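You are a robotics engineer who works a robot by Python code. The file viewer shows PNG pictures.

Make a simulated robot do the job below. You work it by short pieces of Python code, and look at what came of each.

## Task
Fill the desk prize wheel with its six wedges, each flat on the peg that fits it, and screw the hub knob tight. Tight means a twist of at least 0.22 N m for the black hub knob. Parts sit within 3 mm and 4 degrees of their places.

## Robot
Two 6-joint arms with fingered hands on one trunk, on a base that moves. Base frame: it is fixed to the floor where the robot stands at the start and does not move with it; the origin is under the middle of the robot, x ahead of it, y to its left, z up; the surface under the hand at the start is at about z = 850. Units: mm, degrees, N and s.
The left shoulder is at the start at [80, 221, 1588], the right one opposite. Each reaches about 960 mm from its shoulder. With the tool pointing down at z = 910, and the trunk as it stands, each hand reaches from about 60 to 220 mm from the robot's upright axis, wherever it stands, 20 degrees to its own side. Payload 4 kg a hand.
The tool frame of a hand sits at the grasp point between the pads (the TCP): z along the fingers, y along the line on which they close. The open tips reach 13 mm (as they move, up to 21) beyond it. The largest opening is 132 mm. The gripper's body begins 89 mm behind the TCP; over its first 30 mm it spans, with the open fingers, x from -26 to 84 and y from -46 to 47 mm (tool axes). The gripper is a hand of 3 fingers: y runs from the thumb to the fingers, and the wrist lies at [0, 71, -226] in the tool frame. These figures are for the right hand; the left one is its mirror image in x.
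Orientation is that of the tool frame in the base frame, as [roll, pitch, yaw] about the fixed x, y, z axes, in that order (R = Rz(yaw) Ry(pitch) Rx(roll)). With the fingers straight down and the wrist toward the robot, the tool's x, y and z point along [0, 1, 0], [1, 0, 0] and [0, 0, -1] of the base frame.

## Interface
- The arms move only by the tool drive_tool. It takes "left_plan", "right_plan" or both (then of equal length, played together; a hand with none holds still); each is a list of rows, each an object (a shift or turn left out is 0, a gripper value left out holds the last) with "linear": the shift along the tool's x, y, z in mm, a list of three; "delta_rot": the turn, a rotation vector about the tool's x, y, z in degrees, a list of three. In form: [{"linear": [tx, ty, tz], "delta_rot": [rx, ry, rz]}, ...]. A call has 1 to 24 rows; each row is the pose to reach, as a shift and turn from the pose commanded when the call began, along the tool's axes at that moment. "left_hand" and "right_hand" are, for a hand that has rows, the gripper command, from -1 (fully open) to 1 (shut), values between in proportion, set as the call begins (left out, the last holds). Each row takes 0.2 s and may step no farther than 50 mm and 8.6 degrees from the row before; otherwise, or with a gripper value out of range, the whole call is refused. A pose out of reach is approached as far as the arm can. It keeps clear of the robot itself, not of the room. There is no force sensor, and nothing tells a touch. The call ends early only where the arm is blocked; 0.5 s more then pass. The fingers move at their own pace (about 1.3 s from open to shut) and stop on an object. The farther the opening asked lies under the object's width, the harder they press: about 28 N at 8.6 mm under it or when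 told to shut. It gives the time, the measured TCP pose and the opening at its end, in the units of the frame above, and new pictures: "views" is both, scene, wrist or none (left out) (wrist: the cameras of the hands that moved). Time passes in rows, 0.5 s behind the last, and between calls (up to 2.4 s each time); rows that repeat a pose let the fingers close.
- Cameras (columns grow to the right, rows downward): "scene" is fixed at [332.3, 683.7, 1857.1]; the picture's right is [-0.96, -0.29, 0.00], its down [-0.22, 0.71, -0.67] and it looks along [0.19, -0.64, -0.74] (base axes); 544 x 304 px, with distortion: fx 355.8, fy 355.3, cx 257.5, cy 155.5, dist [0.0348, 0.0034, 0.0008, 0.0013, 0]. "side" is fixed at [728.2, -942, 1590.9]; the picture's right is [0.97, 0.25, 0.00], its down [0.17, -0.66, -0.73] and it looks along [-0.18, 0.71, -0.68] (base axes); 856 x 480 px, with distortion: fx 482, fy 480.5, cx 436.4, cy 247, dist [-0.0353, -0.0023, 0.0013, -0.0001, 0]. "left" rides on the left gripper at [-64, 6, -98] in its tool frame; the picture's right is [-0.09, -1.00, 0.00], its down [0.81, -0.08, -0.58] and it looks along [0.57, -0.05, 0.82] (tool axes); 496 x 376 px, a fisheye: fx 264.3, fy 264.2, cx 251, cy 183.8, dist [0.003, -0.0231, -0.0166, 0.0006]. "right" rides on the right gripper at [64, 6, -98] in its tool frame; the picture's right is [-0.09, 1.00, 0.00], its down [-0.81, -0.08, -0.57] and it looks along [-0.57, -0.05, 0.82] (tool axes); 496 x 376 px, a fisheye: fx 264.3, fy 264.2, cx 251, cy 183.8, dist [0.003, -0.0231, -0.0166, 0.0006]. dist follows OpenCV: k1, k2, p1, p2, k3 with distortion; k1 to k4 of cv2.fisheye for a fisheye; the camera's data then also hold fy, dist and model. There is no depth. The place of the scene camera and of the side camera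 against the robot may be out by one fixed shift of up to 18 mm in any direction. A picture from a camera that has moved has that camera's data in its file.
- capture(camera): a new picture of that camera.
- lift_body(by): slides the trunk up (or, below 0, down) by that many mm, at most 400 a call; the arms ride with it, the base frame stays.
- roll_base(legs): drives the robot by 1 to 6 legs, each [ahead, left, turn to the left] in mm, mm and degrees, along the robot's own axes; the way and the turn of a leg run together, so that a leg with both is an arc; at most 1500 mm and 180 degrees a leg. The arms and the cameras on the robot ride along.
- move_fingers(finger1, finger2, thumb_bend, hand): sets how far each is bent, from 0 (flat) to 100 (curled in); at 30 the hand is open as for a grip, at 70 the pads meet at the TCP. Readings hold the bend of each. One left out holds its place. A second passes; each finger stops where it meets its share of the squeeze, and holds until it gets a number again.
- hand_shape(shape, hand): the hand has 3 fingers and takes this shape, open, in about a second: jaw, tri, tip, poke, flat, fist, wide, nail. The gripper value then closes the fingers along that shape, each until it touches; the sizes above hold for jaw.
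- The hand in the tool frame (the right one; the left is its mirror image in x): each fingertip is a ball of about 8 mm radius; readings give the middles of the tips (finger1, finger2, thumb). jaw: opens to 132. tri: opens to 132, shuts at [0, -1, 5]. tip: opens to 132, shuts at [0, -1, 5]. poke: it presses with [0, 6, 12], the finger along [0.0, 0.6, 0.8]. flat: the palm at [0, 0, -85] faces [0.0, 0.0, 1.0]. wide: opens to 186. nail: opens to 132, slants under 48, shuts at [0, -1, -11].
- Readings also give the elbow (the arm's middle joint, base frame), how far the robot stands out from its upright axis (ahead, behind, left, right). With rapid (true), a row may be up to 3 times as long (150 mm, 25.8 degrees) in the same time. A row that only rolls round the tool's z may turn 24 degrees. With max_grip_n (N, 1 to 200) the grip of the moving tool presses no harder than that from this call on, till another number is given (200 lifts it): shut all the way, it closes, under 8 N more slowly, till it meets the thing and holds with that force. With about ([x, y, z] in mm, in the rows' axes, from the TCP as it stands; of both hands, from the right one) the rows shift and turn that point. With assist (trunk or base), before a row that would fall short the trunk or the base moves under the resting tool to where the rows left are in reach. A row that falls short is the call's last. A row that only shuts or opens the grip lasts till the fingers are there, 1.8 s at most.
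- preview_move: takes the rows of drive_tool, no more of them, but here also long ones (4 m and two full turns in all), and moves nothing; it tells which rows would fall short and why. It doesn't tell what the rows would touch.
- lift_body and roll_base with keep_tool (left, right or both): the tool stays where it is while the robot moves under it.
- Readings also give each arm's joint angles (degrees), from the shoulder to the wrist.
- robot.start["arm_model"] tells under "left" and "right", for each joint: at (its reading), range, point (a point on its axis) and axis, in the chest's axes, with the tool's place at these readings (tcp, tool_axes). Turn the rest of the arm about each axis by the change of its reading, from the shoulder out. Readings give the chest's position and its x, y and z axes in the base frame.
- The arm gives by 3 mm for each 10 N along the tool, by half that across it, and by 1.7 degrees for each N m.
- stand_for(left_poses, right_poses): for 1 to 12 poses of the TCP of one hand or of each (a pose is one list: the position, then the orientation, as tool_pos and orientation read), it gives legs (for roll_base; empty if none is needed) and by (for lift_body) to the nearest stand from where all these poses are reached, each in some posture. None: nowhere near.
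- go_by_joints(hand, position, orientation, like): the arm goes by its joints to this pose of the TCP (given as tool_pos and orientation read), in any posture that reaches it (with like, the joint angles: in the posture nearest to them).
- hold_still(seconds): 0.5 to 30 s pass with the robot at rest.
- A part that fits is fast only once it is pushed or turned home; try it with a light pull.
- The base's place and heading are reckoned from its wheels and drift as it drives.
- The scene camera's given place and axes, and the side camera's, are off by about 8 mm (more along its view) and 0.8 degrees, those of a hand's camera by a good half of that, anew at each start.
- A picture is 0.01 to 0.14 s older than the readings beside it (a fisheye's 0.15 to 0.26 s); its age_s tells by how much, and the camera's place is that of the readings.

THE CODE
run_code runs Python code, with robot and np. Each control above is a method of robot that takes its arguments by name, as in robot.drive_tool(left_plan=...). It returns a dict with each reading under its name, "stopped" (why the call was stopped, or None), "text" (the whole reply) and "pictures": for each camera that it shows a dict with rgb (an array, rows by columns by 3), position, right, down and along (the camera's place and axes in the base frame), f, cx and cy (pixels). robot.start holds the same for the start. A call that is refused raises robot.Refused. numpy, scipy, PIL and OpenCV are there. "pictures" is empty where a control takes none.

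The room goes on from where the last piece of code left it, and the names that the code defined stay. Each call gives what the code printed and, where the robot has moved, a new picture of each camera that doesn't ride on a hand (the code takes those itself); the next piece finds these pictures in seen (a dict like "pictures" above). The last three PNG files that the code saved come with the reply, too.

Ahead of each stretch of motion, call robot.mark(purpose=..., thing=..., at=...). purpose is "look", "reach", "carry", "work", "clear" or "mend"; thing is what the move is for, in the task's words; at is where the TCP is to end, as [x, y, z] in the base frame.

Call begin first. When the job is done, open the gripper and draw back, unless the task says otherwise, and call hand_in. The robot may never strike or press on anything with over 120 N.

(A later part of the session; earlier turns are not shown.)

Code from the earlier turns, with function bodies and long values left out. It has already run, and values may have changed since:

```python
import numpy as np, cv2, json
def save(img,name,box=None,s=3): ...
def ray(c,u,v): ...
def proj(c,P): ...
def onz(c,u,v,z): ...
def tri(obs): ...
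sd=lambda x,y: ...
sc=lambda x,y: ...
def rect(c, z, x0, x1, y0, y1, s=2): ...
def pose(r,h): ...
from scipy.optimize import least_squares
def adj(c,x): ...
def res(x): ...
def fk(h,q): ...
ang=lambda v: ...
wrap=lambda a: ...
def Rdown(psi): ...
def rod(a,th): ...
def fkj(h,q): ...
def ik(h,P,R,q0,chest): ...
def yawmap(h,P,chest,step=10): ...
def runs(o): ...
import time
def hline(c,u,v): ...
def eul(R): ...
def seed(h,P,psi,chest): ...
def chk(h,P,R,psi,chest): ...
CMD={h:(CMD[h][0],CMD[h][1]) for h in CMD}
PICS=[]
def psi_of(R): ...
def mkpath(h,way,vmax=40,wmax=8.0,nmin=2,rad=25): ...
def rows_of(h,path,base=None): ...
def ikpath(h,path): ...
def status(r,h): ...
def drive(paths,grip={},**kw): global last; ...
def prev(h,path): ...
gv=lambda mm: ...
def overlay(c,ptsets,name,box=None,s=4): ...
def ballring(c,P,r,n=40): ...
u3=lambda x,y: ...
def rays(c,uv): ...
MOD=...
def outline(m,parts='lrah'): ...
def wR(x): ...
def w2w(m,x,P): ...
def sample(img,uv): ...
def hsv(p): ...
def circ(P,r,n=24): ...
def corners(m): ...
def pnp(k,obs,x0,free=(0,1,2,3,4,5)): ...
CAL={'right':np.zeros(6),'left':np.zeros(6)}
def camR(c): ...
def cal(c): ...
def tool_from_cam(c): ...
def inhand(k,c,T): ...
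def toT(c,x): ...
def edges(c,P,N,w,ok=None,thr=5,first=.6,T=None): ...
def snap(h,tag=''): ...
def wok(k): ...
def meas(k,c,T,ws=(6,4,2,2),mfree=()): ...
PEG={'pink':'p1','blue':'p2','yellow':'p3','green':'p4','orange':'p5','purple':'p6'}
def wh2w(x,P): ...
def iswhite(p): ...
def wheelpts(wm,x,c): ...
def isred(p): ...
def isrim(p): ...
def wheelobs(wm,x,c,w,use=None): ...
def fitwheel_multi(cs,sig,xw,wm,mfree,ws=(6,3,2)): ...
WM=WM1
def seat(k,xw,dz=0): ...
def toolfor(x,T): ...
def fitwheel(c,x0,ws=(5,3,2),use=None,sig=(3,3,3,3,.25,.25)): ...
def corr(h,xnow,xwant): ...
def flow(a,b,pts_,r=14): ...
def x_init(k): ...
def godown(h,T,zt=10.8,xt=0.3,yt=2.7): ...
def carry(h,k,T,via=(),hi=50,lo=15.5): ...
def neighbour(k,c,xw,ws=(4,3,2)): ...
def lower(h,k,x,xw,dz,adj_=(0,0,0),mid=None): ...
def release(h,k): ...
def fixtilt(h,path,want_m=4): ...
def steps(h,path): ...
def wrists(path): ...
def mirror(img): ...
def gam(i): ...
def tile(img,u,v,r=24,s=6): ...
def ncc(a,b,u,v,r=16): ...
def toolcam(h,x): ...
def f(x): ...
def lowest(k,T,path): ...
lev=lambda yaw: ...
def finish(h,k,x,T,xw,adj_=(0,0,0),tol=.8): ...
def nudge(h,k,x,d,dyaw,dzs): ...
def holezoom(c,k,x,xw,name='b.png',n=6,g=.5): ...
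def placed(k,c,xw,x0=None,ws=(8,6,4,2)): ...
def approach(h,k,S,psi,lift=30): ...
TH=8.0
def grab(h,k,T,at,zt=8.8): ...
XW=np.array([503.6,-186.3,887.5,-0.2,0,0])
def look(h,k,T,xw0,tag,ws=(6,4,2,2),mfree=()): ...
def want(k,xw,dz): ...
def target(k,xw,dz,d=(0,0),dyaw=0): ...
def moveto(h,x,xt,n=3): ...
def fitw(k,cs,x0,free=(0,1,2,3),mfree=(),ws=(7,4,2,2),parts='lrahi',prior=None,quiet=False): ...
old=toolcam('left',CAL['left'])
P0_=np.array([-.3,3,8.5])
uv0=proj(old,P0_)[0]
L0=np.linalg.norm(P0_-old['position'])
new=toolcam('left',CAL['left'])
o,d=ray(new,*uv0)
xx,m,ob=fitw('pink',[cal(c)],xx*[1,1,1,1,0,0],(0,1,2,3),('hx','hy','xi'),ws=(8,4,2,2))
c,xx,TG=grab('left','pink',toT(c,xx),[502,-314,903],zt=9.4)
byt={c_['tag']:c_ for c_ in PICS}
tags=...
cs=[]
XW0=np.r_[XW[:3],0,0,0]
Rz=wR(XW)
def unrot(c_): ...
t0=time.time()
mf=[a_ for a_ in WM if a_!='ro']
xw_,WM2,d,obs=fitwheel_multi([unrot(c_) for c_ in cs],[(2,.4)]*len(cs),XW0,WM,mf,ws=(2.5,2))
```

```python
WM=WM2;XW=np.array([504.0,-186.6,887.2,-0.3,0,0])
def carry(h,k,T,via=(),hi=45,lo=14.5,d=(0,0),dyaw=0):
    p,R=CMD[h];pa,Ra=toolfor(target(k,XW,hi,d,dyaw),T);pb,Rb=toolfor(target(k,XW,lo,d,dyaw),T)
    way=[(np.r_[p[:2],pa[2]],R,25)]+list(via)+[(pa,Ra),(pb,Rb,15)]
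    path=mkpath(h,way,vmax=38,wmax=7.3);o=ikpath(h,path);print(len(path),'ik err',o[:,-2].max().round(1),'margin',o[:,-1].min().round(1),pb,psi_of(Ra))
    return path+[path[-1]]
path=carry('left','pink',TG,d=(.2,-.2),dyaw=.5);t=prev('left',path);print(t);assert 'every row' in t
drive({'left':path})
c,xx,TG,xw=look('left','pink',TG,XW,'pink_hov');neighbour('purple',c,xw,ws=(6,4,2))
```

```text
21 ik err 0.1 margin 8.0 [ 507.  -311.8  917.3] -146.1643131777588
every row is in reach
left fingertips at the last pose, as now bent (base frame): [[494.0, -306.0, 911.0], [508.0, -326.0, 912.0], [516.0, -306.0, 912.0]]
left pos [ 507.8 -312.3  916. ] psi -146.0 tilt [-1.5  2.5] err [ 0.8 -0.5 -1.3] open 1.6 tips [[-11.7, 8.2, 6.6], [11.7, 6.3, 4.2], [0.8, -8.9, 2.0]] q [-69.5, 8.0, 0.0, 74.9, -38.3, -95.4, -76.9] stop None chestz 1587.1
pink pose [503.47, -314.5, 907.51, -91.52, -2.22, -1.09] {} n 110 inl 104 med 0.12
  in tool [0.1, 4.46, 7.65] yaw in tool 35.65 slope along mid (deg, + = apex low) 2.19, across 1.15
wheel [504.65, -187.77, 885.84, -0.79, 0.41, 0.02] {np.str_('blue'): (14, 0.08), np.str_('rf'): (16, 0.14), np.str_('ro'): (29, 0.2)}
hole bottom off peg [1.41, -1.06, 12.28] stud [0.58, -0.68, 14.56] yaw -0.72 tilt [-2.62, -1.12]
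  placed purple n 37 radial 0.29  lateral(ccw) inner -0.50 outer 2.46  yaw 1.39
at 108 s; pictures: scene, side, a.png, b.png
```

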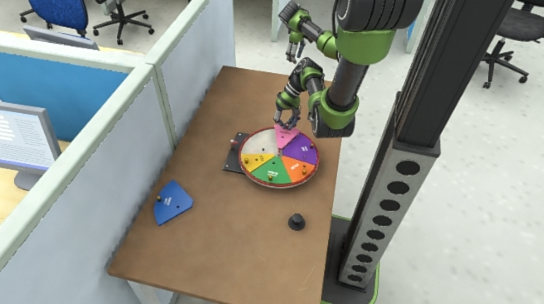

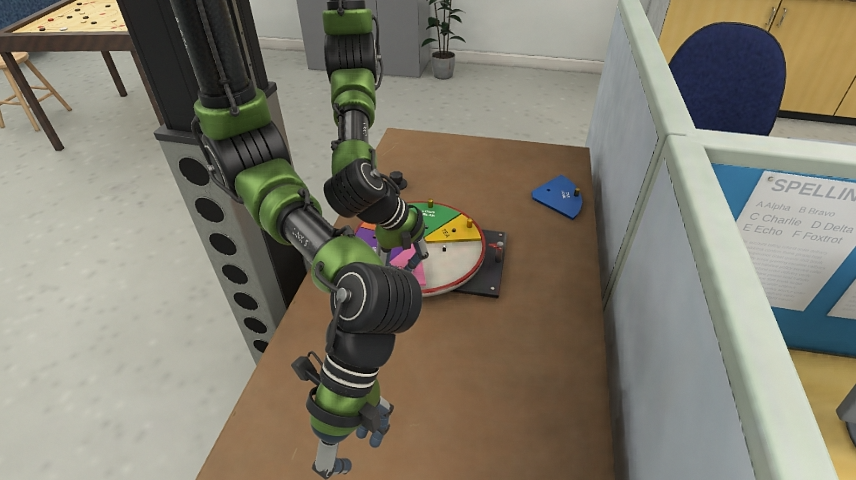

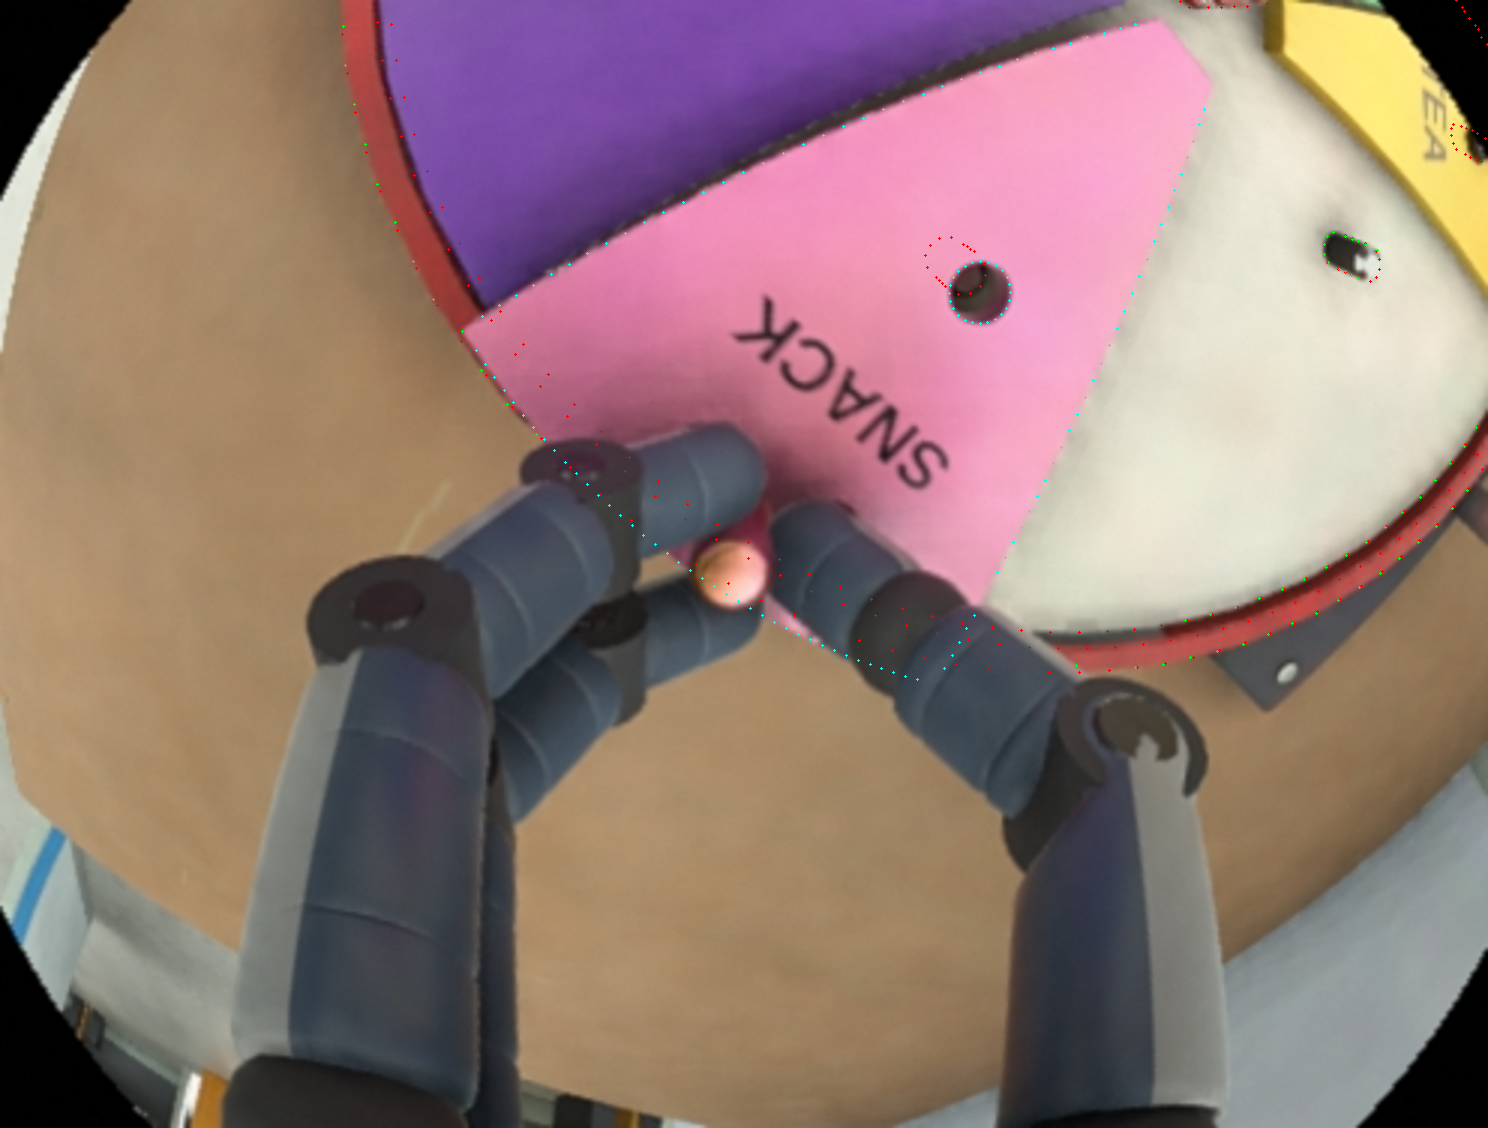

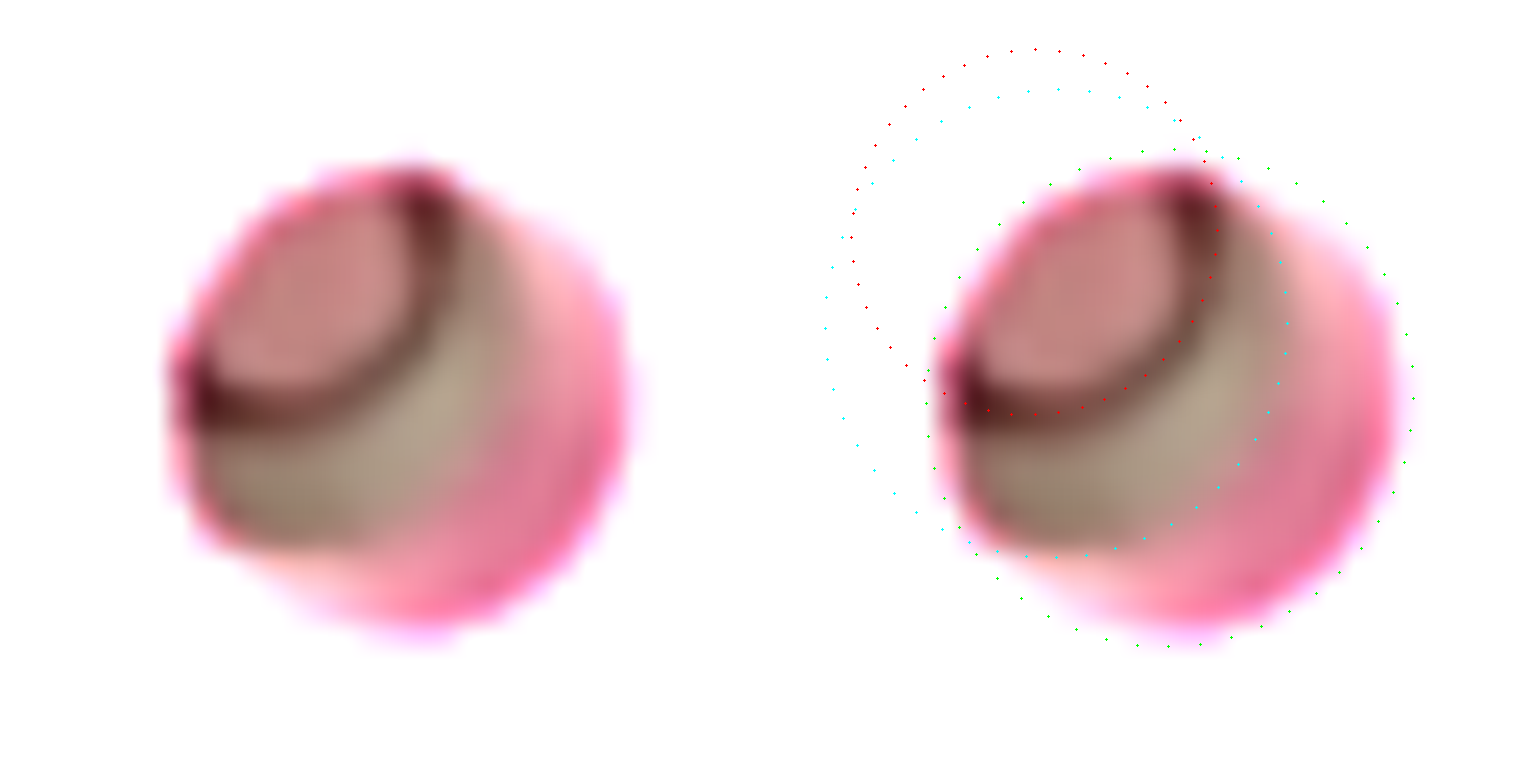

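```python
def edgepts(k,x,s):
    m=MOD[k];a=np.radians(m['a']);d=np.array([np.cos(a),s*np.sin(a),0]);n=np.array([-np.sin(a),s*np.cos(a),0])
    return w2w(m,x,[d*t-n*m['g']+[0,0,-TH/2] for t in(m['xi']/np.cos(a),m['R'])])[:,:2]
def gap(kA,xA,kB,xB):
    """B is anticlockwise of A; gap at the inner and outer end"""
    A=edgepts(kA,xA,1);B=edgepts(kB,xB,-1);d=A[1]-A[0];d/=np.linalg.norm(d);return ((B-A[0])@np.array([-d[1],d[0]])).round(2)
xp=neighbour('purple',c,xw,ws=(6,4,2))
for dy in(.5,1,1.3): print(dy,gap('purple',xp,'pink',target('pink',xw,0,(.45,-.5),dy)).tolist())
moveto('left',xx,target('pink',xw,13.2,(.45,-.5),1.0))
c,xx,TG,xw=look('left','pink',TG,xw,'pink_hov2');xp=neighbour('purple',c,xw,ws=(6,4,2));print('gap',gap('purple',xp,'pink',xx).tolist())
```

```text
placed purple n 37 radial 0.29  lateral(ccw) inner -0.50 outer 2.46  yaw 1.39
0.5 [1.96, -0.25]
1 [1.55, 0.38]
1.3 [1.3, 0.76]
left pos [ 506.7 -312.6  915.7] psi -144.3 tilt [-2.6  5.1] err [-1.1 -0.5 -0.3] open 1.6 tips [[-11.7, 8.2, 6.6], [11.7, 6.3, 4.2], [-0.1, -8.9, 3.0]] q [-69.3, 10.4, 0.0, 71.5, -38.2, -97.6, -76.9] stop None chestz 1587.1
pink pose [503.81, -314.62, 908.05, -89.91, 0.27, -0.05] {} n 110 inl 107 med 0.09
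  in tool [0.11, 4.49, 7.48] yaw in tool 35.61 slope along mid (deg, + = apex low) -0.27, across 0.05
wheel [503.92, -187.66, 888.54, -0.82, 0.34, 0.07] {np.str_('blue'): (13, 0.13), np.str_('rf'): (17, 0.15), np.str_('ro'): (29, 0.11), np.str_('screw'): (4, 0.33)}
hole bottom off peg [0.86, -0.79, 12.21] stud [1.7, -0.92, 12.25] yaw 0.91 tilt [-0.07, -0.12]
  placed purple n 15 radial 0.08  lateral(ccw) inner 0.37 outer 2.40  yaw 0.96
gap [1.38, 0.94]
at 109 s; pictures: scene, side, a.png, b.png
```

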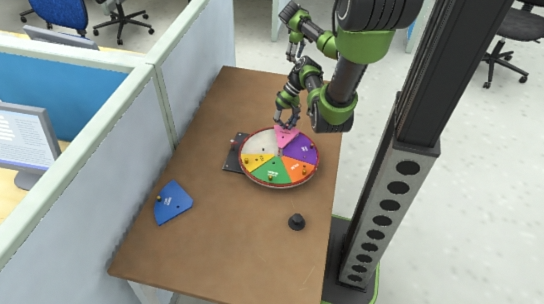

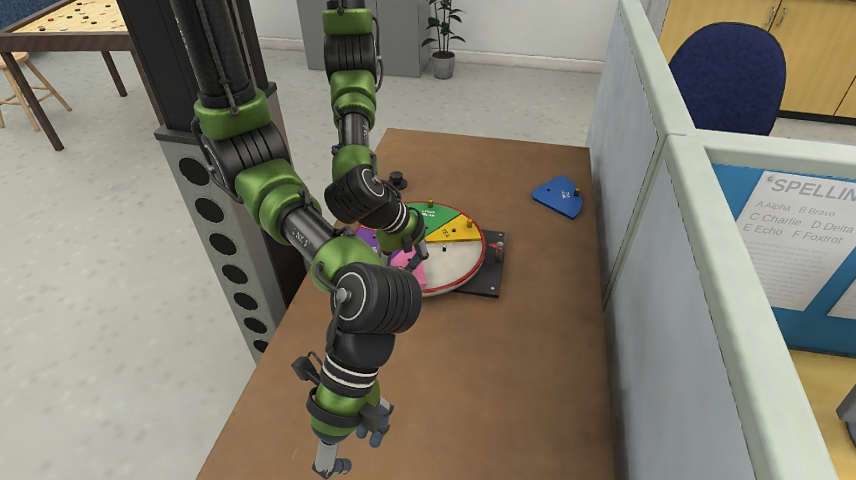

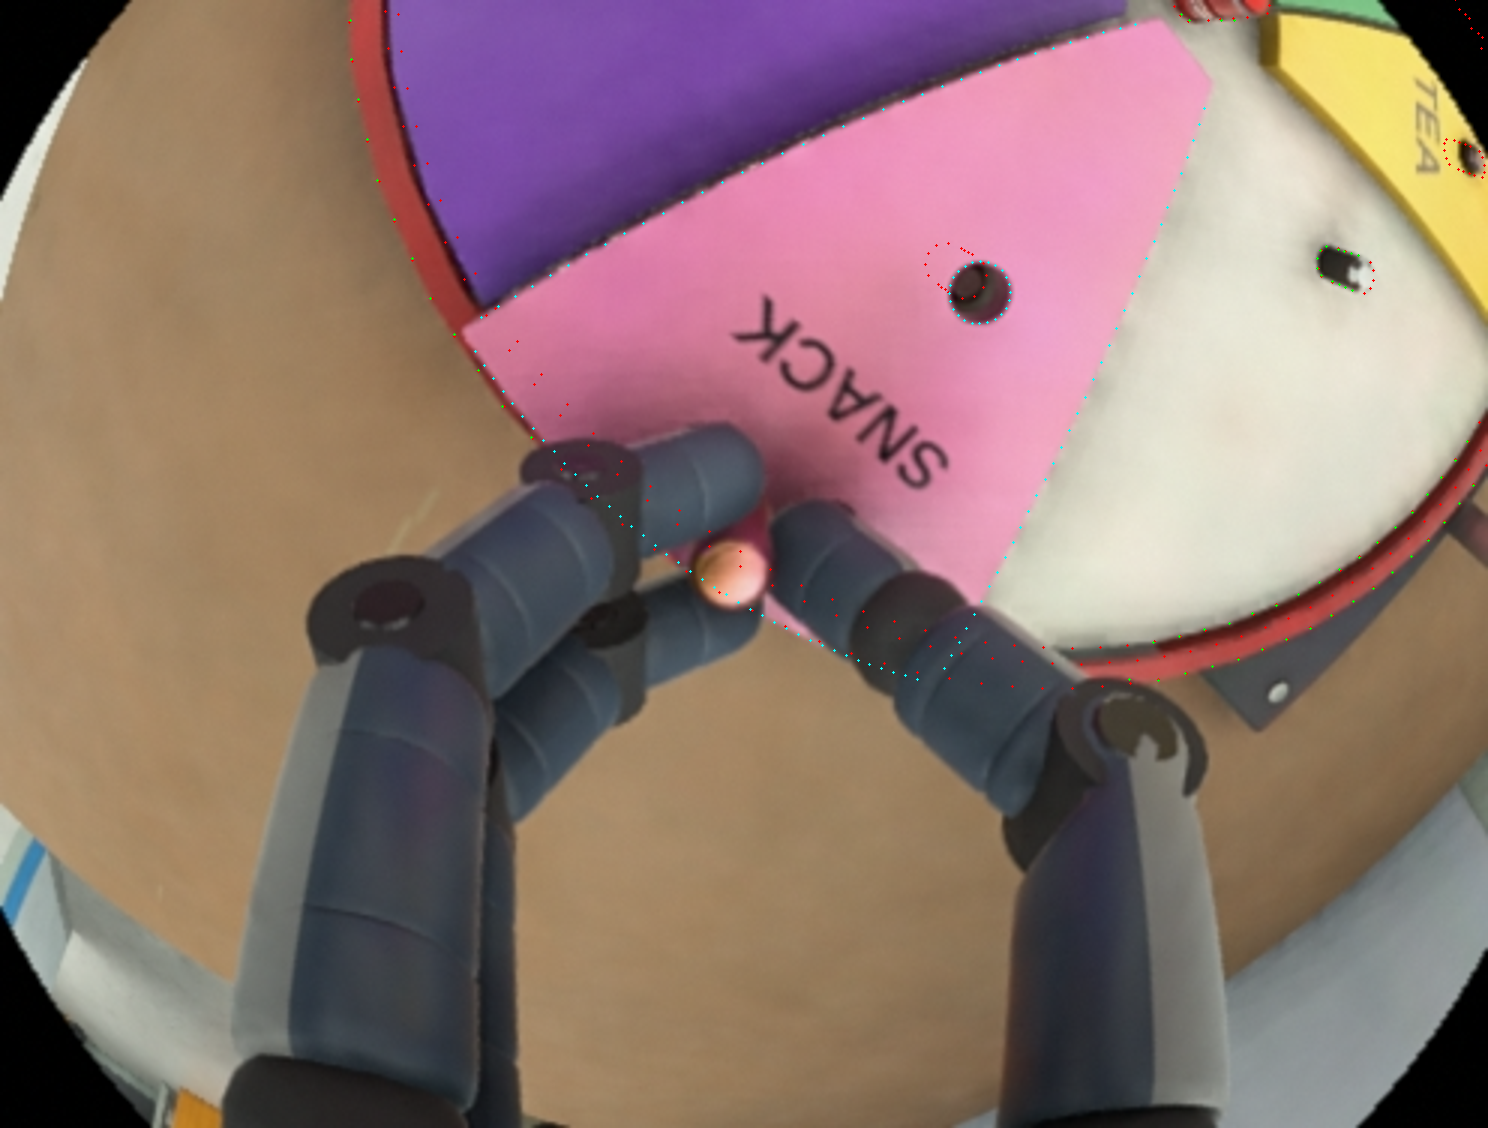

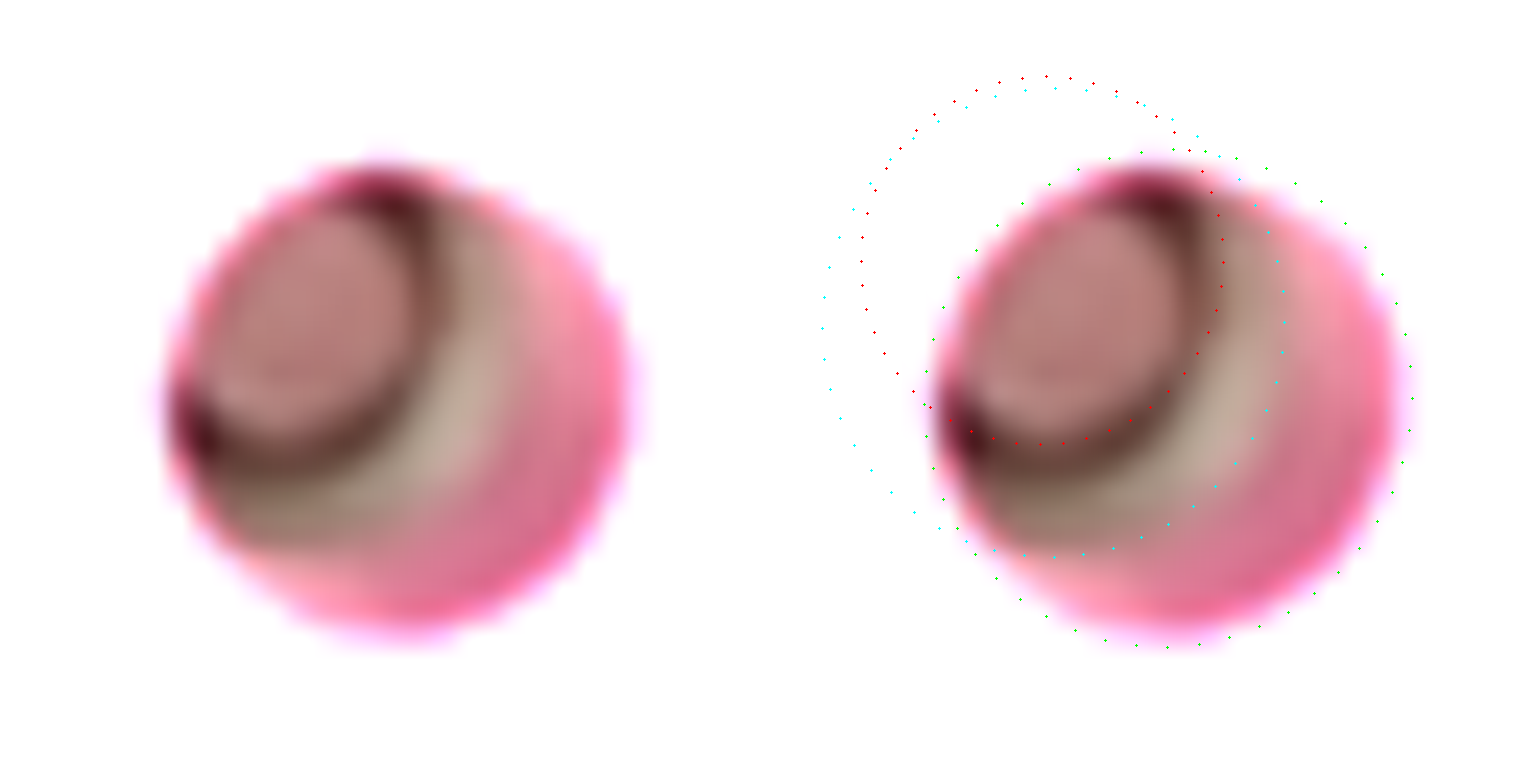

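```python
nudge('left','pink',xx,(0,0),0,[-1.2,-2.6,-3.8,-3.8])
T0=TG;c,xx,TG,xw=look('left','pink',TG,xw,'pink_mid');xp=neighbour('purple',c,xw,ws=(6,4,2));g_=gap('purple',xp,'pink',xx);print('gap',g_.tolist())
```

```text
left pos [ 508.8 -313.5  912.6] psi -144.3 tilt [-2.7  5.2] err [ 1.  -1.4  0.4] open 1.5 tips [[-11.7, 8.2, 6.6], [11.7, 6.3, 4.2], [-0.1, -8.9, 3.0]] q [-69.3, 10.6, 0.0, 70.5, -38.2, -97.1, -76.5] stop None chestz 1587.1
pink pose [503.92, -313.77, 902.37, -90.08, 0.36, -0.11] {} n 109 inl 105 med 0.11
  in tool [0.05, 4.59, 7.39] yaw in tool 35.72 slope along mid (deg, + = apex low) -0.36, across 0.11
wheel [504.71, -186.19, 884.64, -1.05, 0.21, 0.04] {np.str_('blue'): (13, 0.09), np.str_('rf'): (16, 0.13), np.str_('ro'): (27, 0.11), np.str_('screw'): (4, 0.21)}
hole bottom off peg [0.65, -1.44, 10.34] stud [1.53, -1.57, 10.18] yaw 0.97 tilt [0.15, -0.15]
  placed purple n 16 radial 0.04  lateral(ccw) inner 0.60 outer 3.72  yaw 1.47
gap [1.09, -0.27]
at 110 s; pictures: scene, side, a.png, b.png
```

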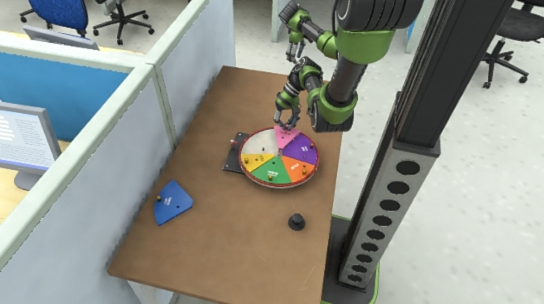

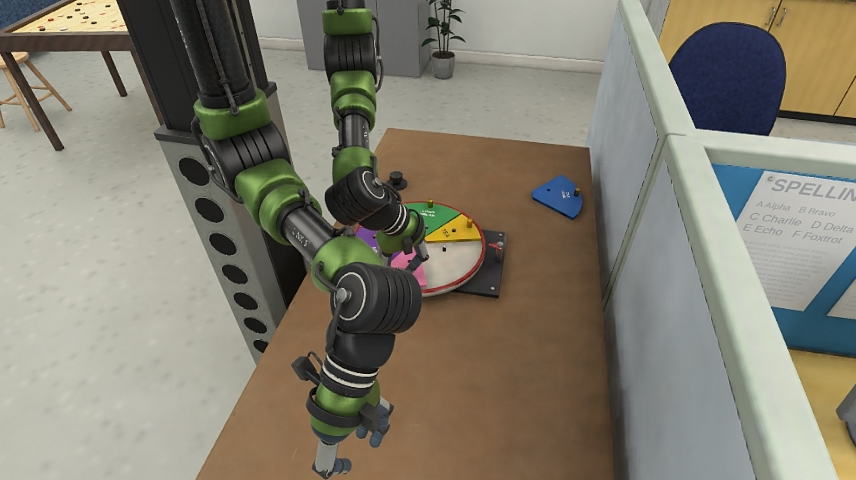

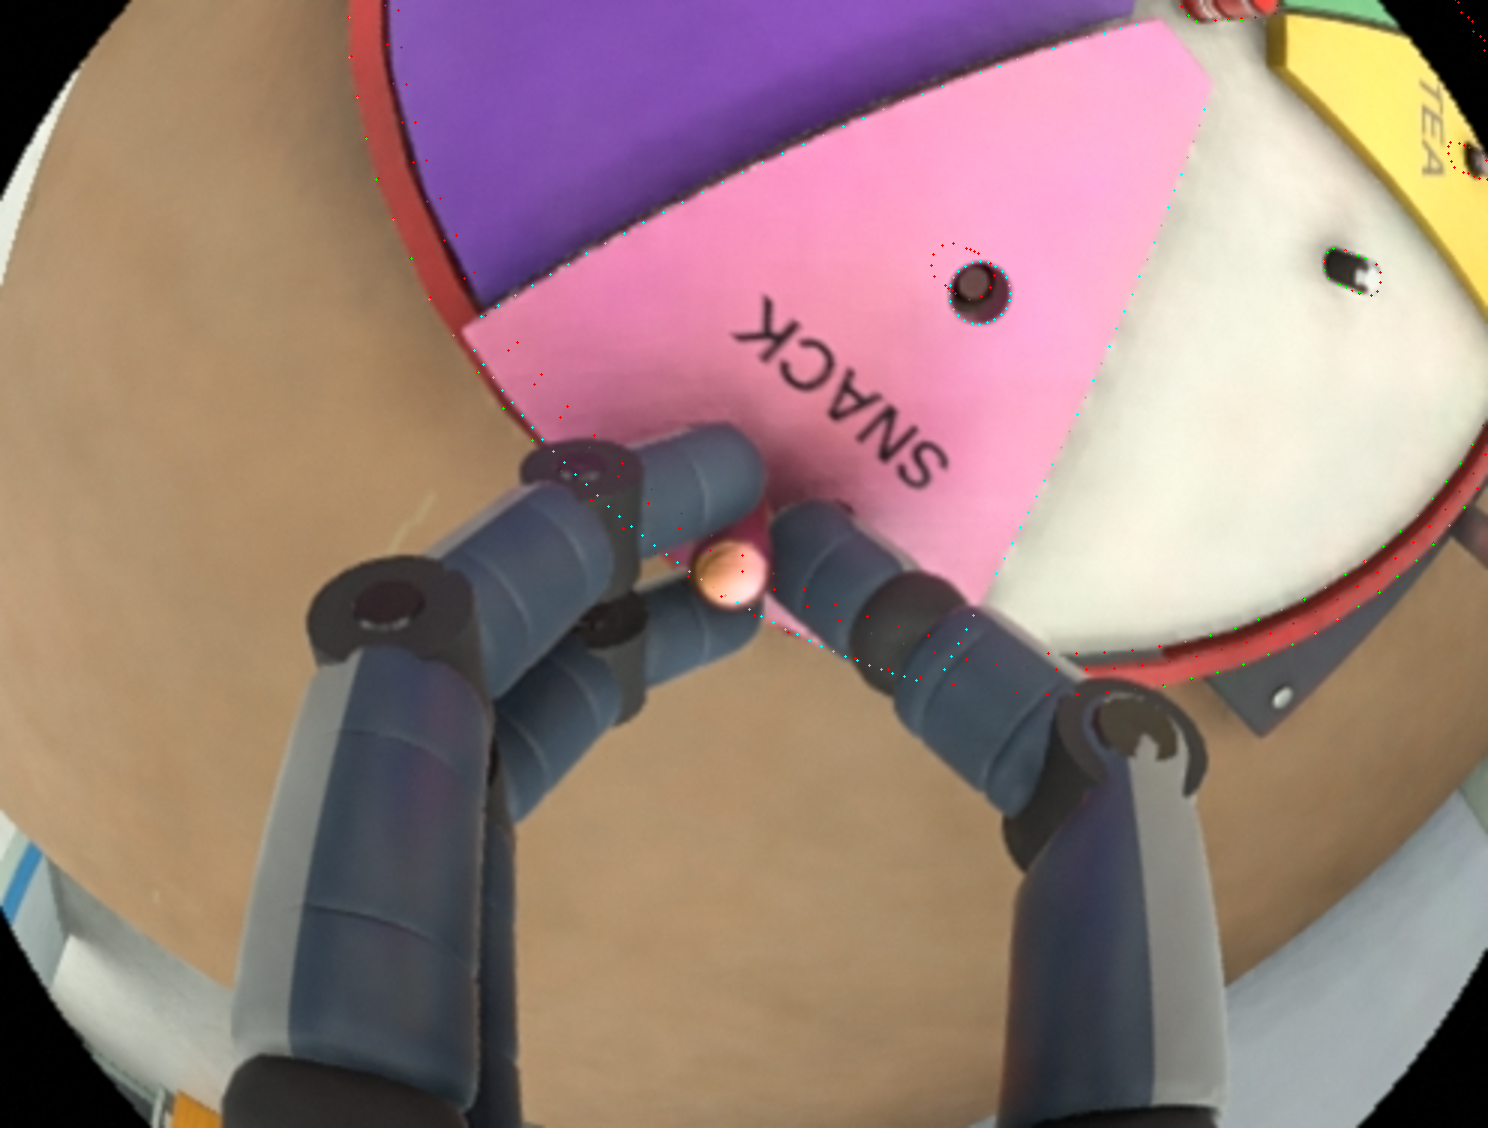

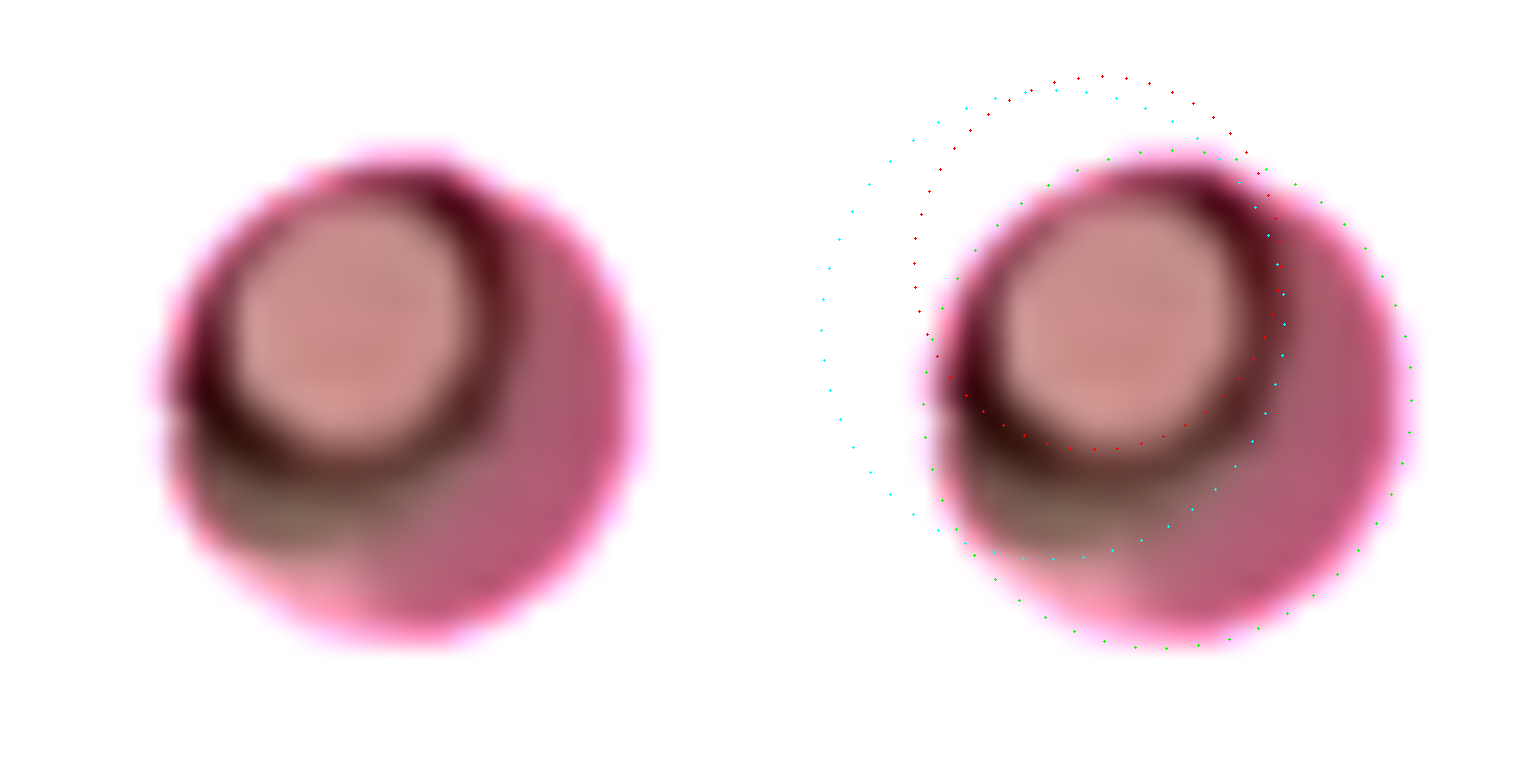

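```python
import inspect
robot.mark(purpose='carry',thing='pink wedge',at=[508,-312,902])
nudge('left','pink',xx,(0.5,0.5),0.2,[0,-1,-3,-5,-7,-9,-9.8,-9.8])
c,xx,TG,xw=look('left','pink',TG,xw,'pink_in')
print(xx,xw)
```

```text
left pos [ 509.1 -312.1  901.6] psi -144.3 tilt [-2.6  5.1] err [ 0.6 -0.5 -0.8] open 1.6 tips [[-11.7, 8.2, 6.6], [11.7, 6.3, 4.2], [-0.1, -8.9, 3.0]] q [-69.2, 11.0, 0.0, 68.3, -38.1, -95.6, -75.4] stop None chestz 1587.1
pink pose [504.77, -314.0, 895.79, -89.47, -0.17, -0.05] {} n 110 inl 105 med 0.12
  in tool [0.15, 4.54, 7.33] yaw in tool 35.19 slope along mid (deg, + = apex low) 0.17, across 0.05
wheel [504.82, -187.61, 888.17, -1.08, 0.14, 0.02] {np.str_('blue'): (15, 0.1), np.str_('rf'): (14, 0.11), np.str_('ro'): (28, 0.1), np.str_('screw'): (3, 0.19)}
hole bottom off peg [0.87, -0.32, -0.35] stud [2.34, -0.39, -0.07] yaw 1.61 tilt [-0.31, -0.06]
[ 504.8 -314.   895.8  -89.5   -0.2   -0. ] [ 504.8 -187.6  888.2   -1.1    0.1    0. ]
at 112 s; pictures: scene, side, a.png, b.png
```

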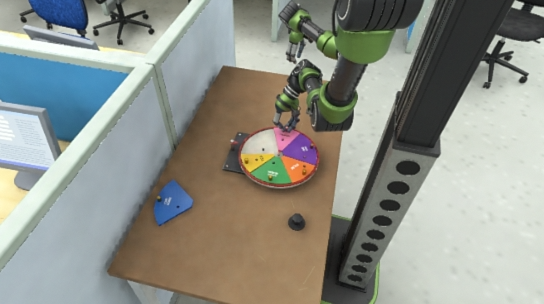

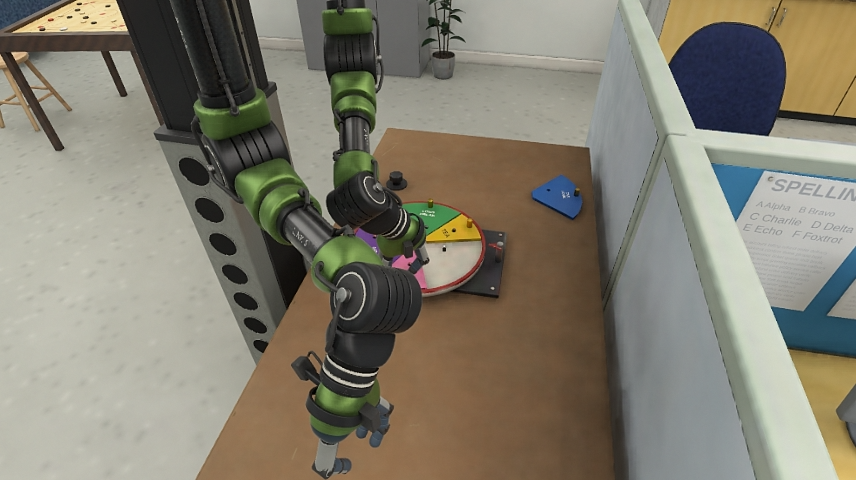

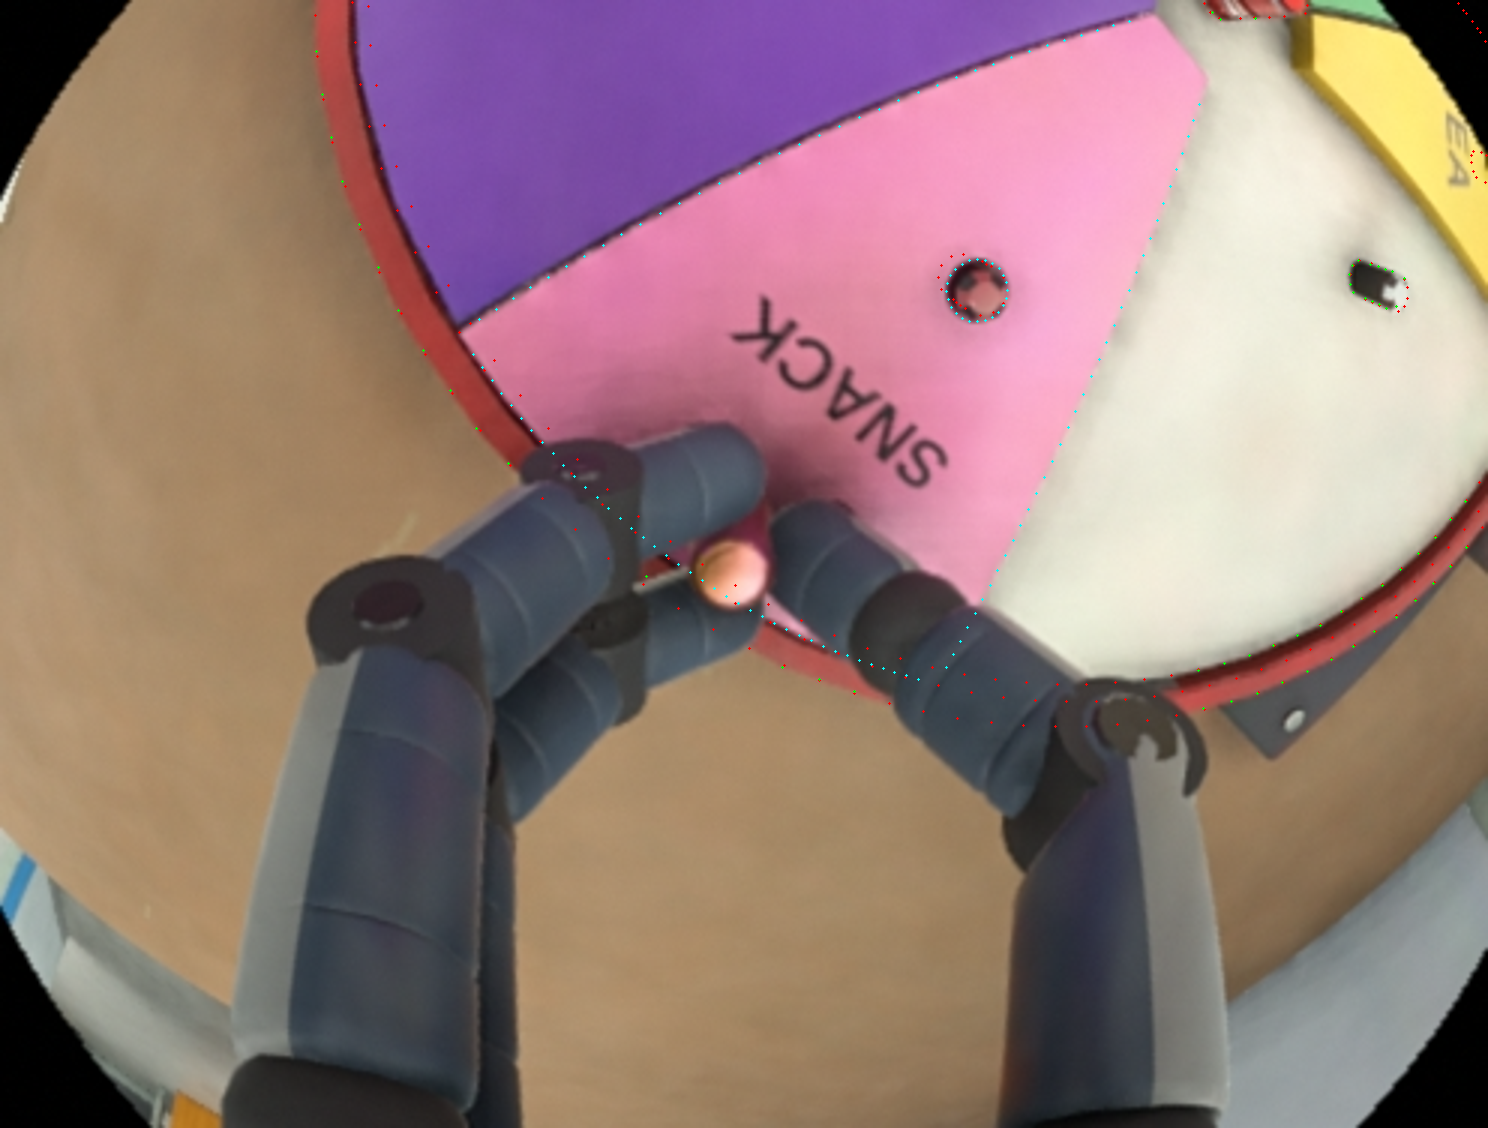

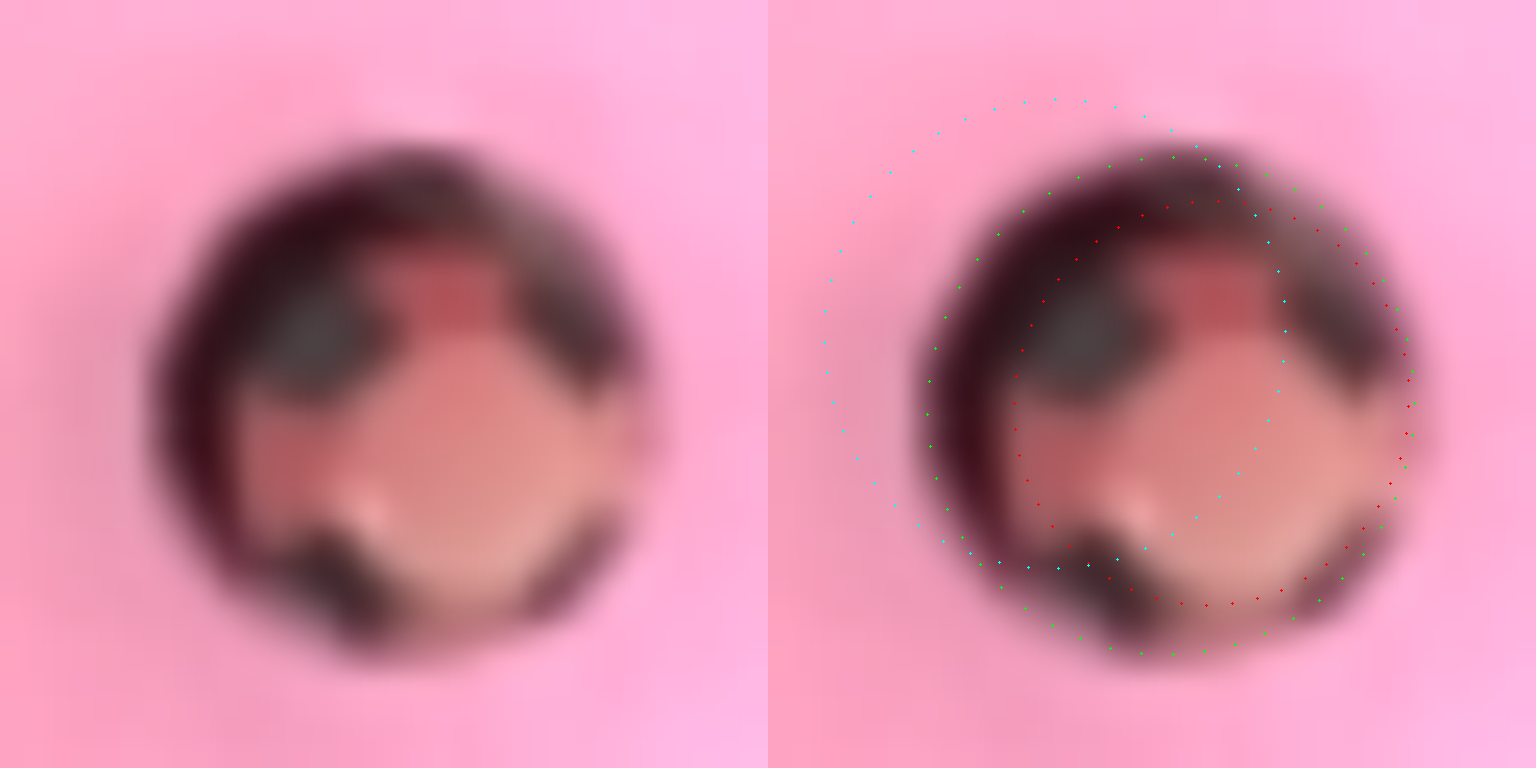

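```python
xp=neighbour('purple',c,xw)
xy_=neighbour('yellow',c,xw)
xk=neighbour('pink',c,xw)
print('purple-pink',gap('purple',xp,'pink',xk), gap('purple',xp,'pink',xx))
xb=want('blue',xw,0)
print('pink-blue',gap('pink',xk,'blue',xb),'blue-yellow',gap('blue',xb,'yellow',xy_))
xb=want('blue',XW,0);print('nominal',gap('pink',want('pink',XW,0),'blue',xb),gap('blue',xb,'yellow',want('yellow',XW,0)))
print(WM)
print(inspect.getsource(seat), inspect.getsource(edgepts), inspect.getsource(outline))
```

```text
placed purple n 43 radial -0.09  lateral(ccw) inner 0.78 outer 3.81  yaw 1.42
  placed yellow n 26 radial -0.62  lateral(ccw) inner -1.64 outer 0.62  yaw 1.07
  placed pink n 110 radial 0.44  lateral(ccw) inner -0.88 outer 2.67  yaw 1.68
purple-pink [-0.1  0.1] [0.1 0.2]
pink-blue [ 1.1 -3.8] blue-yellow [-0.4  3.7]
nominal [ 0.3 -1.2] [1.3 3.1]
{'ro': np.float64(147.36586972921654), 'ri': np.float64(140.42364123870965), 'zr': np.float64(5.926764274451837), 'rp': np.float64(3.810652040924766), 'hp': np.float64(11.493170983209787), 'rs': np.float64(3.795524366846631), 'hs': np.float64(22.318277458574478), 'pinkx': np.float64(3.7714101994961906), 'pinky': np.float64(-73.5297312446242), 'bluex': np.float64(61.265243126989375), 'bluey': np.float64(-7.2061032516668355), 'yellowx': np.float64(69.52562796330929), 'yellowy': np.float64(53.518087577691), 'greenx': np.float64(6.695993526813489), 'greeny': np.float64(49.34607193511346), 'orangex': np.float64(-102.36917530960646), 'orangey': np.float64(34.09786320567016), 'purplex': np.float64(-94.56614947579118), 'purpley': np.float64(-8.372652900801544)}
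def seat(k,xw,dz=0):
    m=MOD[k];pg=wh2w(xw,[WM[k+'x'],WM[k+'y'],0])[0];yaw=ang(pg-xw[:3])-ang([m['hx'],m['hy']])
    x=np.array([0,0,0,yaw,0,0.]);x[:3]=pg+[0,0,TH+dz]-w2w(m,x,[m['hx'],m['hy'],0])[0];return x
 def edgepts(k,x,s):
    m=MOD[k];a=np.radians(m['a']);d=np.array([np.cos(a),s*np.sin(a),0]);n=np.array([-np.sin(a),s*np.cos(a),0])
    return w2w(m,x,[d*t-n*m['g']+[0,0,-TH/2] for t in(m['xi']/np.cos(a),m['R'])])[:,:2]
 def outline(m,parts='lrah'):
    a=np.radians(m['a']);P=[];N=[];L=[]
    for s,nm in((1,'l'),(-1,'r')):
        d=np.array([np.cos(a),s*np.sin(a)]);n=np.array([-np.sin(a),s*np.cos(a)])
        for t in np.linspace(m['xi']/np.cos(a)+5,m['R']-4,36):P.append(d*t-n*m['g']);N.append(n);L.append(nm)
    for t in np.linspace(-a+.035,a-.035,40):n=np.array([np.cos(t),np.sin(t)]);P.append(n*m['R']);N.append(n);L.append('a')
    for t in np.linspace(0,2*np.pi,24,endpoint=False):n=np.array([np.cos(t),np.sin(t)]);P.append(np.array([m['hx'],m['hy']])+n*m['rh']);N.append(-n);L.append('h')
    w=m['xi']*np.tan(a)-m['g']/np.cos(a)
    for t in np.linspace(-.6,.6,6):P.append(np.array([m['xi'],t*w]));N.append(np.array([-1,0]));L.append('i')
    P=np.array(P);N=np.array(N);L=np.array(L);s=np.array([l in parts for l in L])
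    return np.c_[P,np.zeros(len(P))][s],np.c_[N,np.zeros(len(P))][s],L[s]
at 112 s; pictures: none, as the robot has not moved
```

```python
release('left','pink')
c=snap('left','pink_rel')
xw2,_=fitwheel(c,xw,sig=(3,3,3,3,1,1))
xp=neighbour('purple',c,xw2);xy_=neighbour('yellow',c,xw2);xk=neighbour('pink',c,xw2)
xb=want('blue',xw2,0)
print('purple-pink',gap('purple',xp,'pink',xk),'pink-blue',gap('pink',xk,'blue',xb),'blue-yellow',gap('blue',xb,'yellow',xy_))
overlay(cal(c),[w2w(MOD['pink'],xk,outline(MOD['pink'])[0]),w2w(MOD['yellow'],xy_,outline(MOD['yellow'])[0]),w2w(MOD['blue'],xb,outline(MOD['blue'])[0])],'a.png',None,3)
print(x_init('blue'))
```

```text
left pos [ 510.  -312.7  902.2] psi -144.3 tilt [-2.7  5.2] err [ 1.5 -1.1 -1.7] open 15.7 tips [[-12.4, 15.6, 4.4], [11.5, 13.4, 4.6], [-0.2, -16.8, 4.8]] q [-69.2, 11.1, 0.0, 68.4, -38.1, -95.7, -75.5] stop None chestz 1587.1
wheel [503.88, -187.64, 887.41, -1.04, 0.1, -0.0] {np.str_('blue'): (14, 0.07), np.str_('rf'): (14, 0.14), np.str_('ro'): (30, 0.12), np.str_('screw'): (3, 0.08)}
  placed purple n 42 radial -0.22  lateral(ccw) inner 0.78 outer 2.39  yaw 0.75
  placed yellow n 25 radial -0.56  lateral(ccw) inner -1.71 outer 0.56  yaw 1.07
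  placed pink n 112 radial 0.15  lateral(ccw) inner -0.99 outer 3.30  yaw 2.04
purple-pink [-0.2  2.1] pink-blue [ 1.  -4.6] blue-yellow [-0.5  3.6]
[840.6 112.6 863.   11.7   0.    0. ]
at 113 s; pictures: scene, side, a.png
```

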